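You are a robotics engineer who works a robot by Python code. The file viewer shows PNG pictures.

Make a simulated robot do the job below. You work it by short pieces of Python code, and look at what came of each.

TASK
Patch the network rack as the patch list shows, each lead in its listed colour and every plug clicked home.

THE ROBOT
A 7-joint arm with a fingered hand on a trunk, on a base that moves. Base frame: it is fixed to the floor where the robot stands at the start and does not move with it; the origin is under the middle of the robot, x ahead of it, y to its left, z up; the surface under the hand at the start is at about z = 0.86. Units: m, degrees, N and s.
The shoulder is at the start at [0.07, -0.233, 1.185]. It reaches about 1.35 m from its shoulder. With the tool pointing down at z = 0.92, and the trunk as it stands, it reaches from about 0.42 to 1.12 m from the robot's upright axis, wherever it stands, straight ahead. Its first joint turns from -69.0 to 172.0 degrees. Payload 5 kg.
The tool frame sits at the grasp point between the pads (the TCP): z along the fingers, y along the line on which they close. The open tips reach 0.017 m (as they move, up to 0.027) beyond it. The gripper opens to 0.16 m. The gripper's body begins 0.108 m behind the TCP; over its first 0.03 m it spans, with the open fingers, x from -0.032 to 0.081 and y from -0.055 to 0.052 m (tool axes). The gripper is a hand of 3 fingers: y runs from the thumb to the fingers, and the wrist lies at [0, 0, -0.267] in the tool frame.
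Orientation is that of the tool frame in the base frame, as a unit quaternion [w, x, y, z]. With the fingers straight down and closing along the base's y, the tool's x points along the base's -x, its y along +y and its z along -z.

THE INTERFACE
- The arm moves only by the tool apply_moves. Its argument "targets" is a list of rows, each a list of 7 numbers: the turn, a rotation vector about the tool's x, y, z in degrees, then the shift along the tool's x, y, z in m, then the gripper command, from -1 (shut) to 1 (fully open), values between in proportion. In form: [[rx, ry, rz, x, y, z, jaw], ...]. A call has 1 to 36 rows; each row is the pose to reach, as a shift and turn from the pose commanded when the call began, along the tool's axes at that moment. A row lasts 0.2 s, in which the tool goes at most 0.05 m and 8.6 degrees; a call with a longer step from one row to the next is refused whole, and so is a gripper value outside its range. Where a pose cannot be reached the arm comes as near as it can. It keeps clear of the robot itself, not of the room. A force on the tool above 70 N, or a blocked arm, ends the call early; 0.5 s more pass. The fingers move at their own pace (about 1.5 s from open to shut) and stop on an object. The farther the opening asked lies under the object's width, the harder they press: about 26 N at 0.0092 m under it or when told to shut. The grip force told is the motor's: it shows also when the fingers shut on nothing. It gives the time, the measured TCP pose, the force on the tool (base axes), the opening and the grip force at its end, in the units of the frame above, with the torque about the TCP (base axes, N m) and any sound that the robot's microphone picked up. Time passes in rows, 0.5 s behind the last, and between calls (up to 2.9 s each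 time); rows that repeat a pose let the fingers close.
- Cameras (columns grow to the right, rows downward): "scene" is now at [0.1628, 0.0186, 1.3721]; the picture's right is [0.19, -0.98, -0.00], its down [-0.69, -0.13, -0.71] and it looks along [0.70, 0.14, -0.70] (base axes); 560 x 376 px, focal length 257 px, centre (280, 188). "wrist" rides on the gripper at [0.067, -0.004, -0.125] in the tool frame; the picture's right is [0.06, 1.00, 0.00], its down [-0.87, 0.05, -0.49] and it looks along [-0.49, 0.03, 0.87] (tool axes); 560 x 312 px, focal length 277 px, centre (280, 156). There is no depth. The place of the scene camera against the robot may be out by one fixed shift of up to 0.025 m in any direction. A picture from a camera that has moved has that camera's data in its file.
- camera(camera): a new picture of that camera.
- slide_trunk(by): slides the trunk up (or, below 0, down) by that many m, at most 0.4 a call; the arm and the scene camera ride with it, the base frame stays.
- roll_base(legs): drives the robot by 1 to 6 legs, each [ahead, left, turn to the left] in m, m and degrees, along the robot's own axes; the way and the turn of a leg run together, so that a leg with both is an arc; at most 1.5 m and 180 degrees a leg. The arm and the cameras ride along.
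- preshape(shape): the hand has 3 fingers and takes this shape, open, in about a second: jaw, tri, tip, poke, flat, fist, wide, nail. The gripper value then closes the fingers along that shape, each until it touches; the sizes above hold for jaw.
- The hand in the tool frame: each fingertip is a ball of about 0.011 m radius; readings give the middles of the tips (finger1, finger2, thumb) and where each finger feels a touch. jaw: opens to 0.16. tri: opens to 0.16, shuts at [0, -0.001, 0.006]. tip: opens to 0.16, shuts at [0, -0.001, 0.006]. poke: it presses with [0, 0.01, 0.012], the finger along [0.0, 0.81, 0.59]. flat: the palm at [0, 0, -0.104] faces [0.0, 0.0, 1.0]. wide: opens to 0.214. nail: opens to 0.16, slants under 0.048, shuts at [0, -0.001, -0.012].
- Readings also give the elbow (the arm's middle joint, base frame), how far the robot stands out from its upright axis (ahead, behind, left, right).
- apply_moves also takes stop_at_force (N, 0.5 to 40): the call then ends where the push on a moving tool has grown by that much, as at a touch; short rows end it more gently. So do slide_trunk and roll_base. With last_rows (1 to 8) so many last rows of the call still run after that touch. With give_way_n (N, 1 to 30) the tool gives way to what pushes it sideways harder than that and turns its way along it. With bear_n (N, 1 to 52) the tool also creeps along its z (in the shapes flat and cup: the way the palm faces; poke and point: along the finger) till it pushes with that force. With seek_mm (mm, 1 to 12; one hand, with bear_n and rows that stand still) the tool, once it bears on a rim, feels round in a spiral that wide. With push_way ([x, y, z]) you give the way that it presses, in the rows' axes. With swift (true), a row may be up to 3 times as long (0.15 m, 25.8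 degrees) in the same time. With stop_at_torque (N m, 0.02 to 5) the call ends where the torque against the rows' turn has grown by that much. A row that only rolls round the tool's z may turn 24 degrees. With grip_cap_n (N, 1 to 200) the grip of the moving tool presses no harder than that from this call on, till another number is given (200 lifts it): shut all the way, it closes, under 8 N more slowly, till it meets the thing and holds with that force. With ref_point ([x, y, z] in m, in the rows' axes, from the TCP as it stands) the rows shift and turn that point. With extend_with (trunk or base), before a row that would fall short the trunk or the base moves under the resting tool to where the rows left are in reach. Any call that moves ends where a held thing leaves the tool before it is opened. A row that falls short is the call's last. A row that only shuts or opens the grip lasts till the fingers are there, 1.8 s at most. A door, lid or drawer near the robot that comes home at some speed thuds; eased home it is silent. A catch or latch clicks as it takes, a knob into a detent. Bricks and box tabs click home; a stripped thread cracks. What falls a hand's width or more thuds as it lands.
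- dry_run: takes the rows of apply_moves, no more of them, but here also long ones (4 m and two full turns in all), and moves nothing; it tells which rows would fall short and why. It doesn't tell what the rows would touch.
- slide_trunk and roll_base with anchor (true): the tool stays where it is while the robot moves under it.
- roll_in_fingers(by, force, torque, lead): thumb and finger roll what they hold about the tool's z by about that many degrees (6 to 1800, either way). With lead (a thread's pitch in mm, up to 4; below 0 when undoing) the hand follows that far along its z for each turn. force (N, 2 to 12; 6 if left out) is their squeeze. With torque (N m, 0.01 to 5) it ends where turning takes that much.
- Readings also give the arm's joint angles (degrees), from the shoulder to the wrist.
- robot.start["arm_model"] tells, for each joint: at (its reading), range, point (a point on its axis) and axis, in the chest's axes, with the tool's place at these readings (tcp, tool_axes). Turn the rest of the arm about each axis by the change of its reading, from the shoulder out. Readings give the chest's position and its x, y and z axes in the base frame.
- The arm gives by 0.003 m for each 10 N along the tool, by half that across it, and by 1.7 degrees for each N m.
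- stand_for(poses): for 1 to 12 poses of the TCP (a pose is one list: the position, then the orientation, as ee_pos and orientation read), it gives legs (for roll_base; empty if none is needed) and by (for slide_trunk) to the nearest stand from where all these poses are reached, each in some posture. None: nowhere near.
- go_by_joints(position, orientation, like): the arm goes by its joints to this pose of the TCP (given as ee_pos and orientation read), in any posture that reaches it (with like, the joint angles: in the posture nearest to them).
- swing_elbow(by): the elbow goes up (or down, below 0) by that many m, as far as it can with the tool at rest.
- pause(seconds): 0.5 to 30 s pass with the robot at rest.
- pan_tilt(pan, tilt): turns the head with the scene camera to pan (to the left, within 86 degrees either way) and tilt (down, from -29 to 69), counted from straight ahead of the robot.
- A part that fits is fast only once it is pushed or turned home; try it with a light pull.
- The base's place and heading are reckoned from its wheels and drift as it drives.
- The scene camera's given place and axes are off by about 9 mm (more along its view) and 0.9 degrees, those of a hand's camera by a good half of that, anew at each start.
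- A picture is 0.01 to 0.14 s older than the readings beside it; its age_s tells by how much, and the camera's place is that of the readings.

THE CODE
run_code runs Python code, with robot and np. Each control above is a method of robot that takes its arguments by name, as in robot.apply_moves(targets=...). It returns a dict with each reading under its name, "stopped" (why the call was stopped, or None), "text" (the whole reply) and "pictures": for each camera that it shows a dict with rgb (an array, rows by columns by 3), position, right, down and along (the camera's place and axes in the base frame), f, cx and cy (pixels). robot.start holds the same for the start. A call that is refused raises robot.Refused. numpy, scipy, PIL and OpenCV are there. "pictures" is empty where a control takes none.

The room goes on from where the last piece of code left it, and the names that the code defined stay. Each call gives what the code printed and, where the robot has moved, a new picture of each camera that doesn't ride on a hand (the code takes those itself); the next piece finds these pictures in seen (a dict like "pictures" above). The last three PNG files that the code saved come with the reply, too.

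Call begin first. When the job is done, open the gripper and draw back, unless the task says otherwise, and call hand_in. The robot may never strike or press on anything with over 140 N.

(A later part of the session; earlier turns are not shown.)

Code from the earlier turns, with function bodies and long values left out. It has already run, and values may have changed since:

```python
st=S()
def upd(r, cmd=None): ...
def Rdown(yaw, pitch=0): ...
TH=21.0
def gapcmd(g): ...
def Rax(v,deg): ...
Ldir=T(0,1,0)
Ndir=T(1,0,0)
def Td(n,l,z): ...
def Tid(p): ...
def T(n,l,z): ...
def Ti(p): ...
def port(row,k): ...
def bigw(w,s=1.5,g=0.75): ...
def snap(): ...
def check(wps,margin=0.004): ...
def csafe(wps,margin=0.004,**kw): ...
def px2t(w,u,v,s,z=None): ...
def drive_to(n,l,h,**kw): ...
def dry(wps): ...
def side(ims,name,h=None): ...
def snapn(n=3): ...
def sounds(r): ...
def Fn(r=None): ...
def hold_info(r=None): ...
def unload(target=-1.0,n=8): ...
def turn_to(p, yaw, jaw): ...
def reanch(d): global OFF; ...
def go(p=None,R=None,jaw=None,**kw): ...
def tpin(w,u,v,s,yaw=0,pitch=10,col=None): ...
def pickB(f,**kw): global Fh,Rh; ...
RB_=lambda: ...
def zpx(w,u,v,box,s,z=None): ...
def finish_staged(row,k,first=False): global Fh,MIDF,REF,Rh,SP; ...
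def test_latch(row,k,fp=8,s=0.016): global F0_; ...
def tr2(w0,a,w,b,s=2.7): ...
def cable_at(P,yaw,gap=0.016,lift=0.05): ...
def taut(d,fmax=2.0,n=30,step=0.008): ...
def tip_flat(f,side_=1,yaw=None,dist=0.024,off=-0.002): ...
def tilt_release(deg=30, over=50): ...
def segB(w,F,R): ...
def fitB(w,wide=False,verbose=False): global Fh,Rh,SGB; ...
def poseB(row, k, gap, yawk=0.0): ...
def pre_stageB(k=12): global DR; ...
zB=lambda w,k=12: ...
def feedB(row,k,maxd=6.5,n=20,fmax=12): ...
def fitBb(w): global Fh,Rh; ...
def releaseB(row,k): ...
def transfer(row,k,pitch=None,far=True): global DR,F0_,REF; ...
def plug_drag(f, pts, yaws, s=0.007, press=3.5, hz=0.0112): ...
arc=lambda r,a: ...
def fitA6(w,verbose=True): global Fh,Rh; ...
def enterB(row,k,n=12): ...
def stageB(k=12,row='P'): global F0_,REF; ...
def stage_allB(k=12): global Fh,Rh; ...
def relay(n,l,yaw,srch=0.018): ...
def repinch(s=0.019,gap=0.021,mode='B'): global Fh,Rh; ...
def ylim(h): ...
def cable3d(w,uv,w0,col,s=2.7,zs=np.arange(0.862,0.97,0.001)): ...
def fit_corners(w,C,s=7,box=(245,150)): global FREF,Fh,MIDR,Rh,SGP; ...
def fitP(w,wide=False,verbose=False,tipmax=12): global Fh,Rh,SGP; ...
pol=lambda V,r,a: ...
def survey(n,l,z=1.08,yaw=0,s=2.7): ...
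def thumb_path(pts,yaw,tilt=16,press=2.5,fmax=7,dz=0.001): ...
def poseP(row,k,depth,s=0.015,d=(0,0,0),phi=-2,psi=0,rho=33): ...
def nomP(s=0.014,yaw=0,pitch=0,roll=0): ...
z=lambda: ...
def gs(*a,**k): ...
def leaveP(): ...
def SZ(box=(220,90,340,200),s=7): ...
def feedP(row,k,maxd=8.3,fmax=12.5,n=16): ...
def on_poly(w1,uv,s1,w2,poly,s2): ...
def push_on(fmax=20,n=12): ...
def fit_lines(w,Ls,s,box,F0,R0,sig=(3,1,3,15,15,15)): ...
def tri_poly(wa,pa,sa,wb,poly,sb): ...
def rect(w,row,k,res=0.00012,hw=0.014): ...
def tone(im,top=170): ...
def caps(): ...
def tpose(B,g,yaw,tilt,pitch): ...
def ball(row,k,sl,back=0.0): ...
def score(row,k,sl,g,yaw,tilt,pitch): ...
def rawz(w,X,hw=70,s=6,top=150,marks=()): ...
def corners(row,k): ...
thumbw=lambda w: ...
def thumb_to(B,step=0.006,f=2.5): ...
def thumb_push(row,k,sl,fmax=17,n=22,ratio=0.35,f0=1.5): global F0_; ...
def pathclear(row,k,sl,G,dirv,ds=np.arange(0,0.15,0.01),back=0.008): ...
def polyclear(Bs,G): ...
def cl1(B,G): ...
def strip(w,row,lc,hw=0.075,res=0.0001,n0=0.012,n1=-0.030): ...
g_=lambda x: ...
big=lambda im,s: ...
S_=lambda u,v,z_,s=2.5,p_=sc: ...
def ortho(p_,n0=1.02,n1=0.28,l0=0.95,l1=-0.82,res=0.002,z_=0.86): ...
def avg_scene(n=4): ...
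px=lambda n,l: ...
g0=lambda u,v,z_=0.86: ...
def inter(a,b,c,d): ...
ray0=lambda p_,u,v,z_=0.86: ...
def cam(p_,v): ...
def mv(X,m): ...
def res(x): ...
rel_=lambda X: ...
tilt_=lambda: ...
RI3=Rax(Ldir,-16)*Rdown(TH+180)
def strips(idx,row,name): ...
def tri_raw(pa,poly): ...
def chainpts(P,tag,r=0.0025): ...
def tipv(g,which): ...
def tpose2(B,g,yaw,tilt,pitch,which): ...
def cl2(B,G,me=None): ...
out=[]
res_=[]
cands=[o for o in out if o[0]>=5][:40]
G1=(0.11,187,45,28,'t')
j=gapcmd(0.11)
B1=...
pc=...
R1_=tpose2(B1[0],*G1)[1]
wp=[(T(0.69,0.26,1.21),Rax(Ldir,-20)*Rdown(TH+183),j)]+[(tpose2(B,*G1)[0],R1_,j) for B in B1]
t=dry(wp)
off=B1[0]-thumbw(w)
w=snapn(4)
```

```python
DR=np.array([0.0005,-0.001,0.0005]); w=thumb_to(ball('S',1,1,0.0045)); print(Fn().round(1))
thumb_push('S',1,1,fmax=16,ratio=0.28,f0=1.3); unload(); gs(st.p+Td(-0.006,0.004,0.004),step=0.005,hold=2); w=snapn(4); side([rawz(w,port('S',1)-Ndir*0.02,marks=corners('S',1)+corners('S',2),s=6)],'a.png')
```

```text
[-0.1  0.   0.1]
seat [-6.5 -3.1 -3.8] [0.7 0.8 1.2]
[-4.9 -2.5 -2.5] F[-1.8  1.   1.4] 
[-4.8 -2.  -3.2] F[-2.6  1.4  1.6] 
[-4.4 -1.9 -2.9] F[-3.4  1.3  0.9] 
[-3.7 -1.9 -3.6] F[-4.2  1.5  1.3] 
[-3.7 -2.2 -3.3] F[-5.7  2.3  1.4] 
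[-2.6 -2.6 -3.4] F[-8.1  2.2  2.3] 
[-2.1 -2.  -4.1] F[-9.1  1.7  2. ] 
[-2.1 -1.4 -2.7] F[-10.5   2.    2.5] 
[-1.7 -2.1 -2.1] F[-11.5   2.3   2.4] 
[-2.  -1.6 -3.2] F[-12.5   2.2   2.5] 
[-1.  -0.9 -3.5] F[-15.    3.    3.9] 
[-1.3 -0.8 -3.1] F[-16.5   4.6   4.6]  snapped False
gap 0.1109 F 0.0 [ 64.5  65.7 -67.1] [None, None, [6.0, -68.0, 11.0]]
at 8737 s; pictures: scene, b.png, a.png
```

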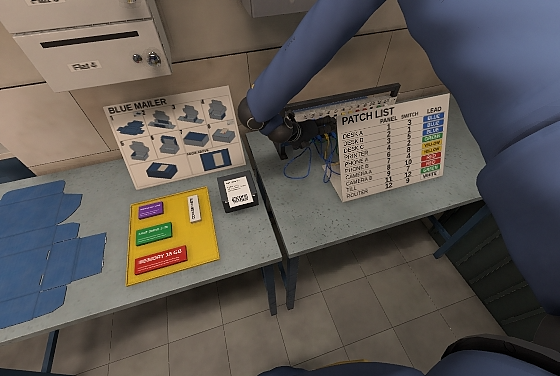

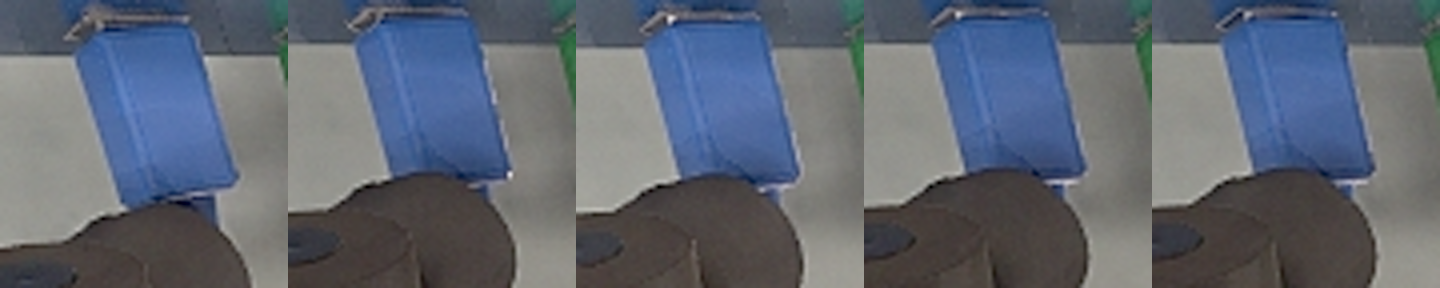

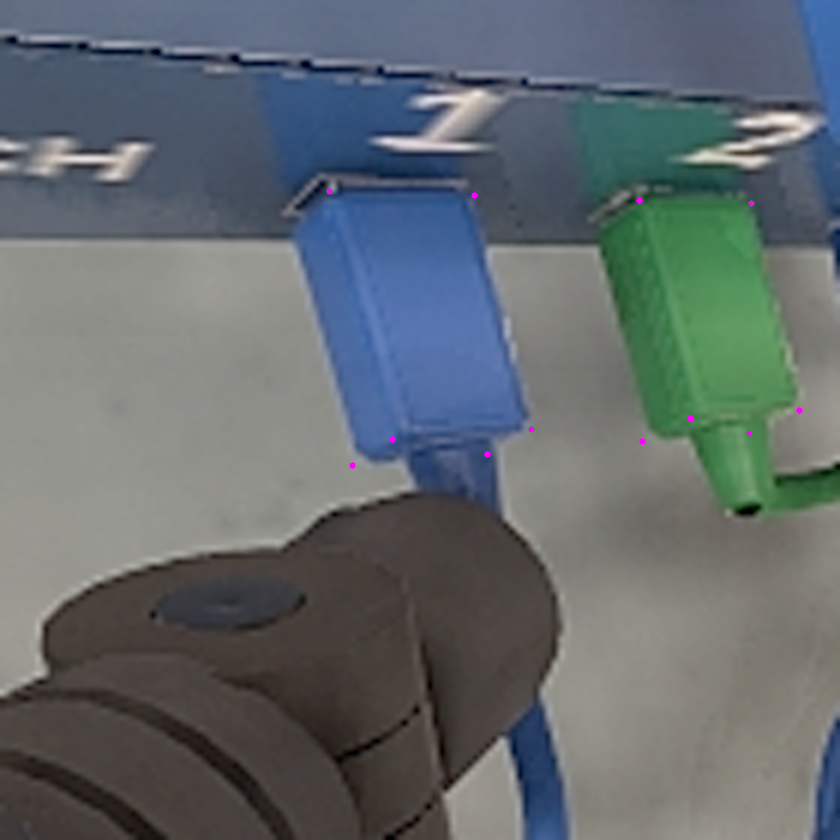

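```python
for B in B1[::-1]: gs(tpose2(B,*G1)[0]+off,R1_,step=0.008,hold=1,f=2.5)
j=gapcmd(0.14); csafe([(T(0.69,0.28,1.21),Rax(Ldir,-20)*Rdown(TH+183),gapcmd(0.11))],step=0.02,stop_at_force=3)
csafe([(T(0.69,0.10,1.21),Rax(Ldir,-16)*Rdown(TH+180),j),(T(0.70,0.0,1.185),Rax(Ldir,-16)*Rdown(TH+180),j)],step=0.025,hold=3,stop_at_force=3); wF=snapn(5)
side([tone(big(wF['rgb'].astype('f4'),2.7),210)],'a.png')
```

```text
at 8764 s; pictures: scene, a.png
```

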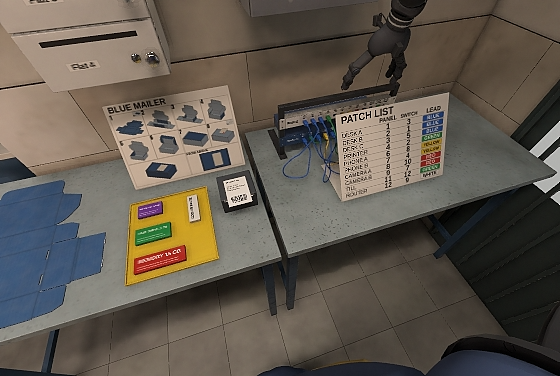

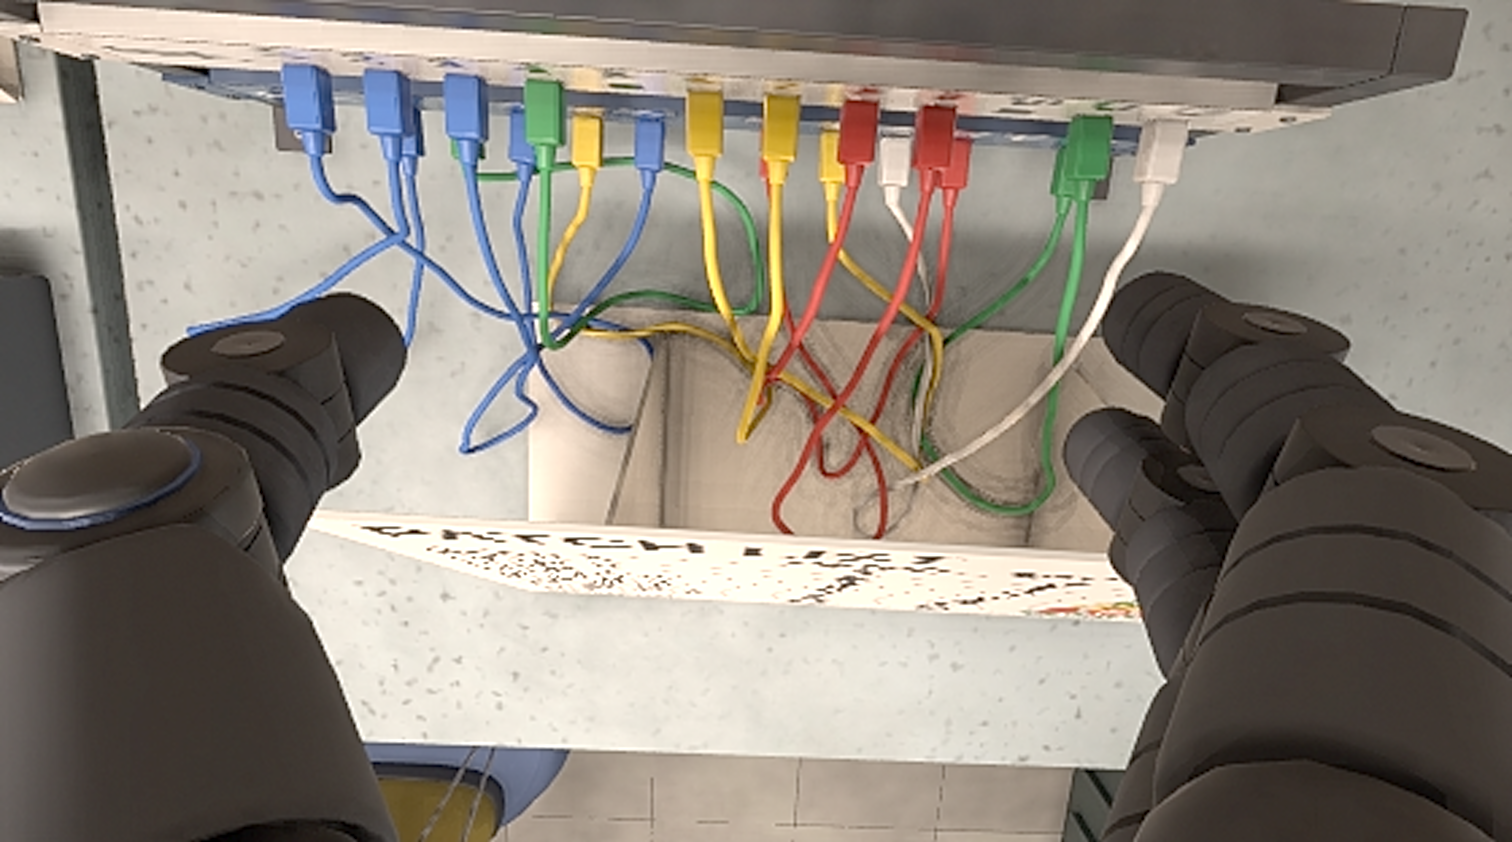

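```python
csafe([(T(0.66,0.02,1.25),Rax(Ldir,-16)*Rdown(TH+180),j),(T(0.52,0.10,1.28),Rdown(TH+180),j)],stop_at_force=3)
csafe(turn_to(T(0.45,0.05,1.28),0,1),hold=3,stop_at_force=3); r=upd(robot.pause(seconds=10),(st.p,st.R)); print(sounds(r),Fn().round(1)); w=snapn(3)
csafe([(T(0.40,0.25,1.33),Rdown(TH),1)],hold=3,stop_at_force=3); hold_info()
side([bigw(w,2.5)],'a.png'); side([tone(big(avg_scene(3)['rgb'].astype('f4'),2.5),240)],'b.png'); wZ=w
```

```text
[] [-0.   0.   0.1]
gap 0.1598 F 0.0 [ 91.   89.6 -92.7] []
at 8800 s; pictures: scene, a.png, b.png
```

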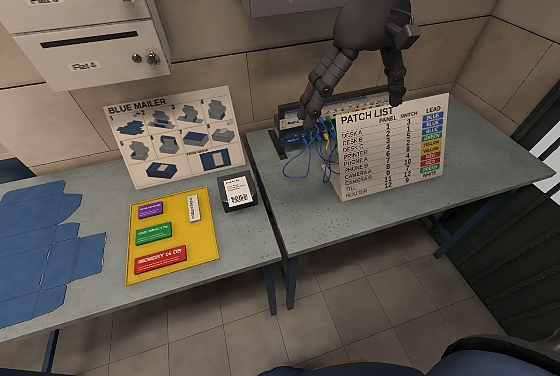

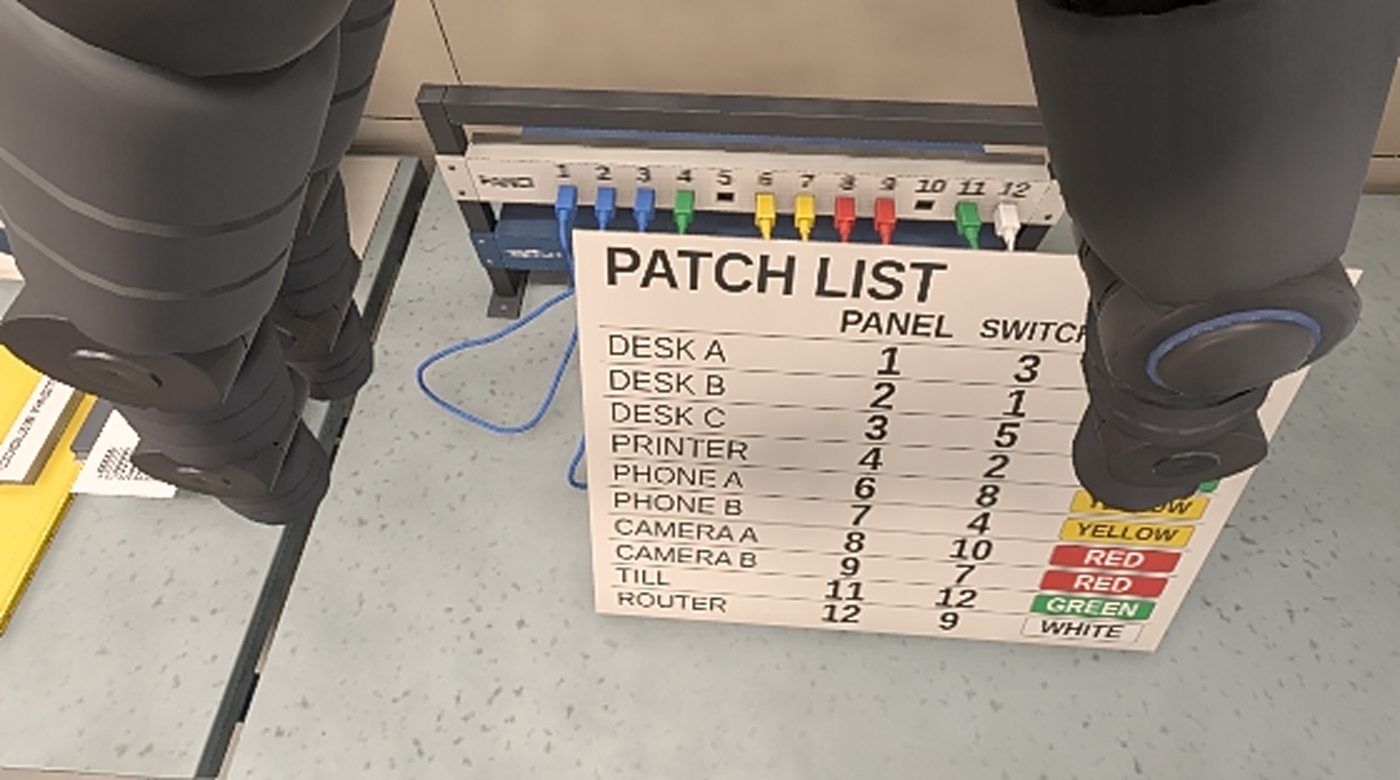

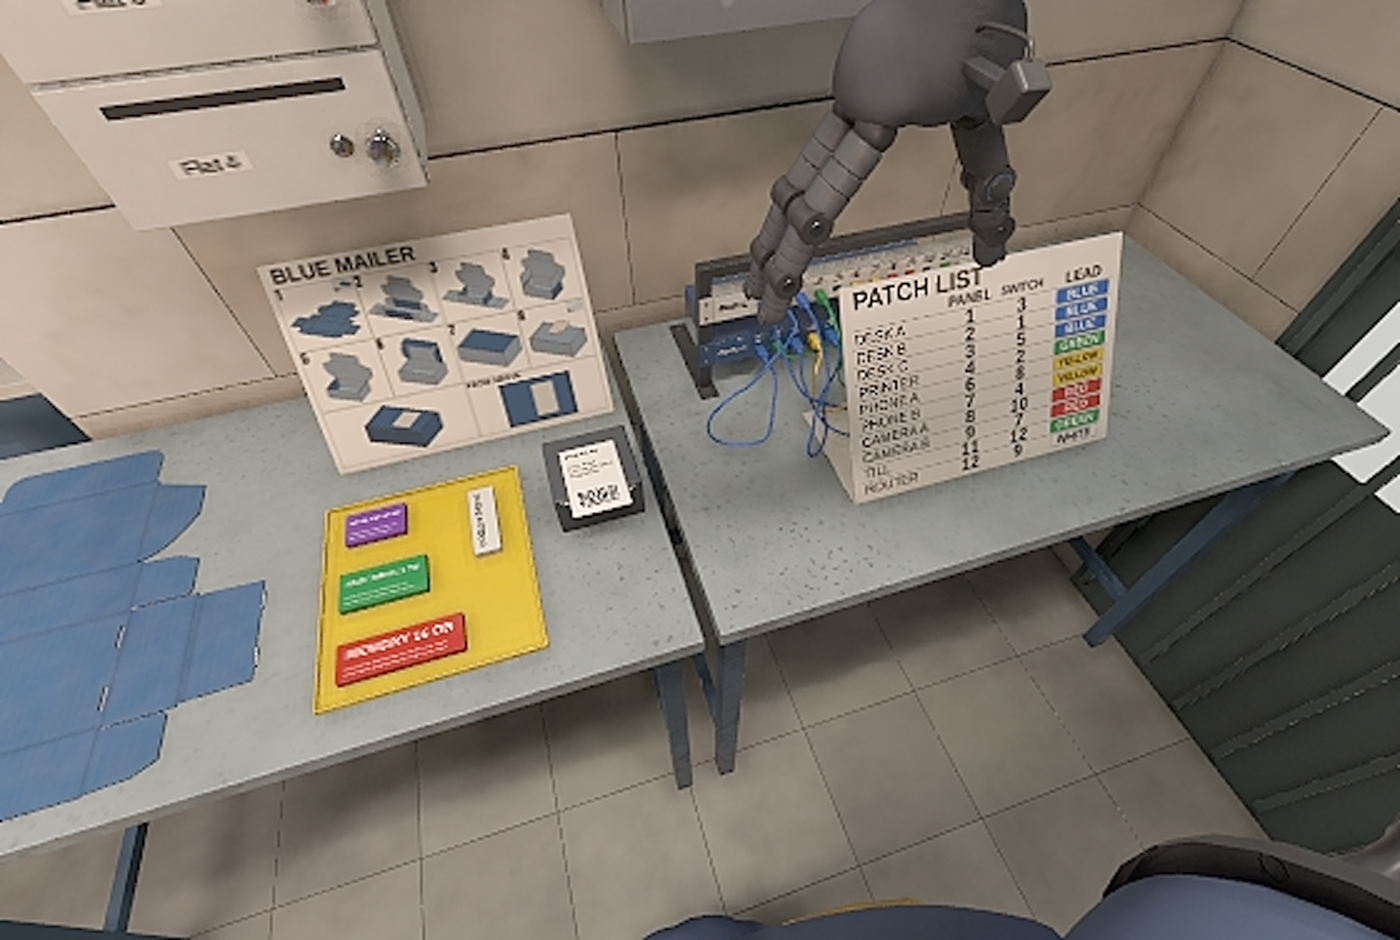

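```python
a_,b_=px2t(wZ,596,612,2.5,0.861),px2t(wZ,1156,651,2.5,0.861); d_=px2t(wZ,725,196,2.5,1.012)-Ti(port('P',5))
print('frame offset',d_.round(3),'sign corners',(a_-d_).round(3),(b_-d_).round(3),'first place: n 0.49, l 0.139 to -0.284')
```

```text
frame offset [ 0.003  0.001 -0.   ] sign corners [0.49  0.134 0.861] [ 0.483 -0.29   0.861] first place: n 0.49, l 0.139 to -0.284
at 8800 s; pictures: none, as the robot has not moved
```

Request:
hand_in()

```text
Handed in.
```

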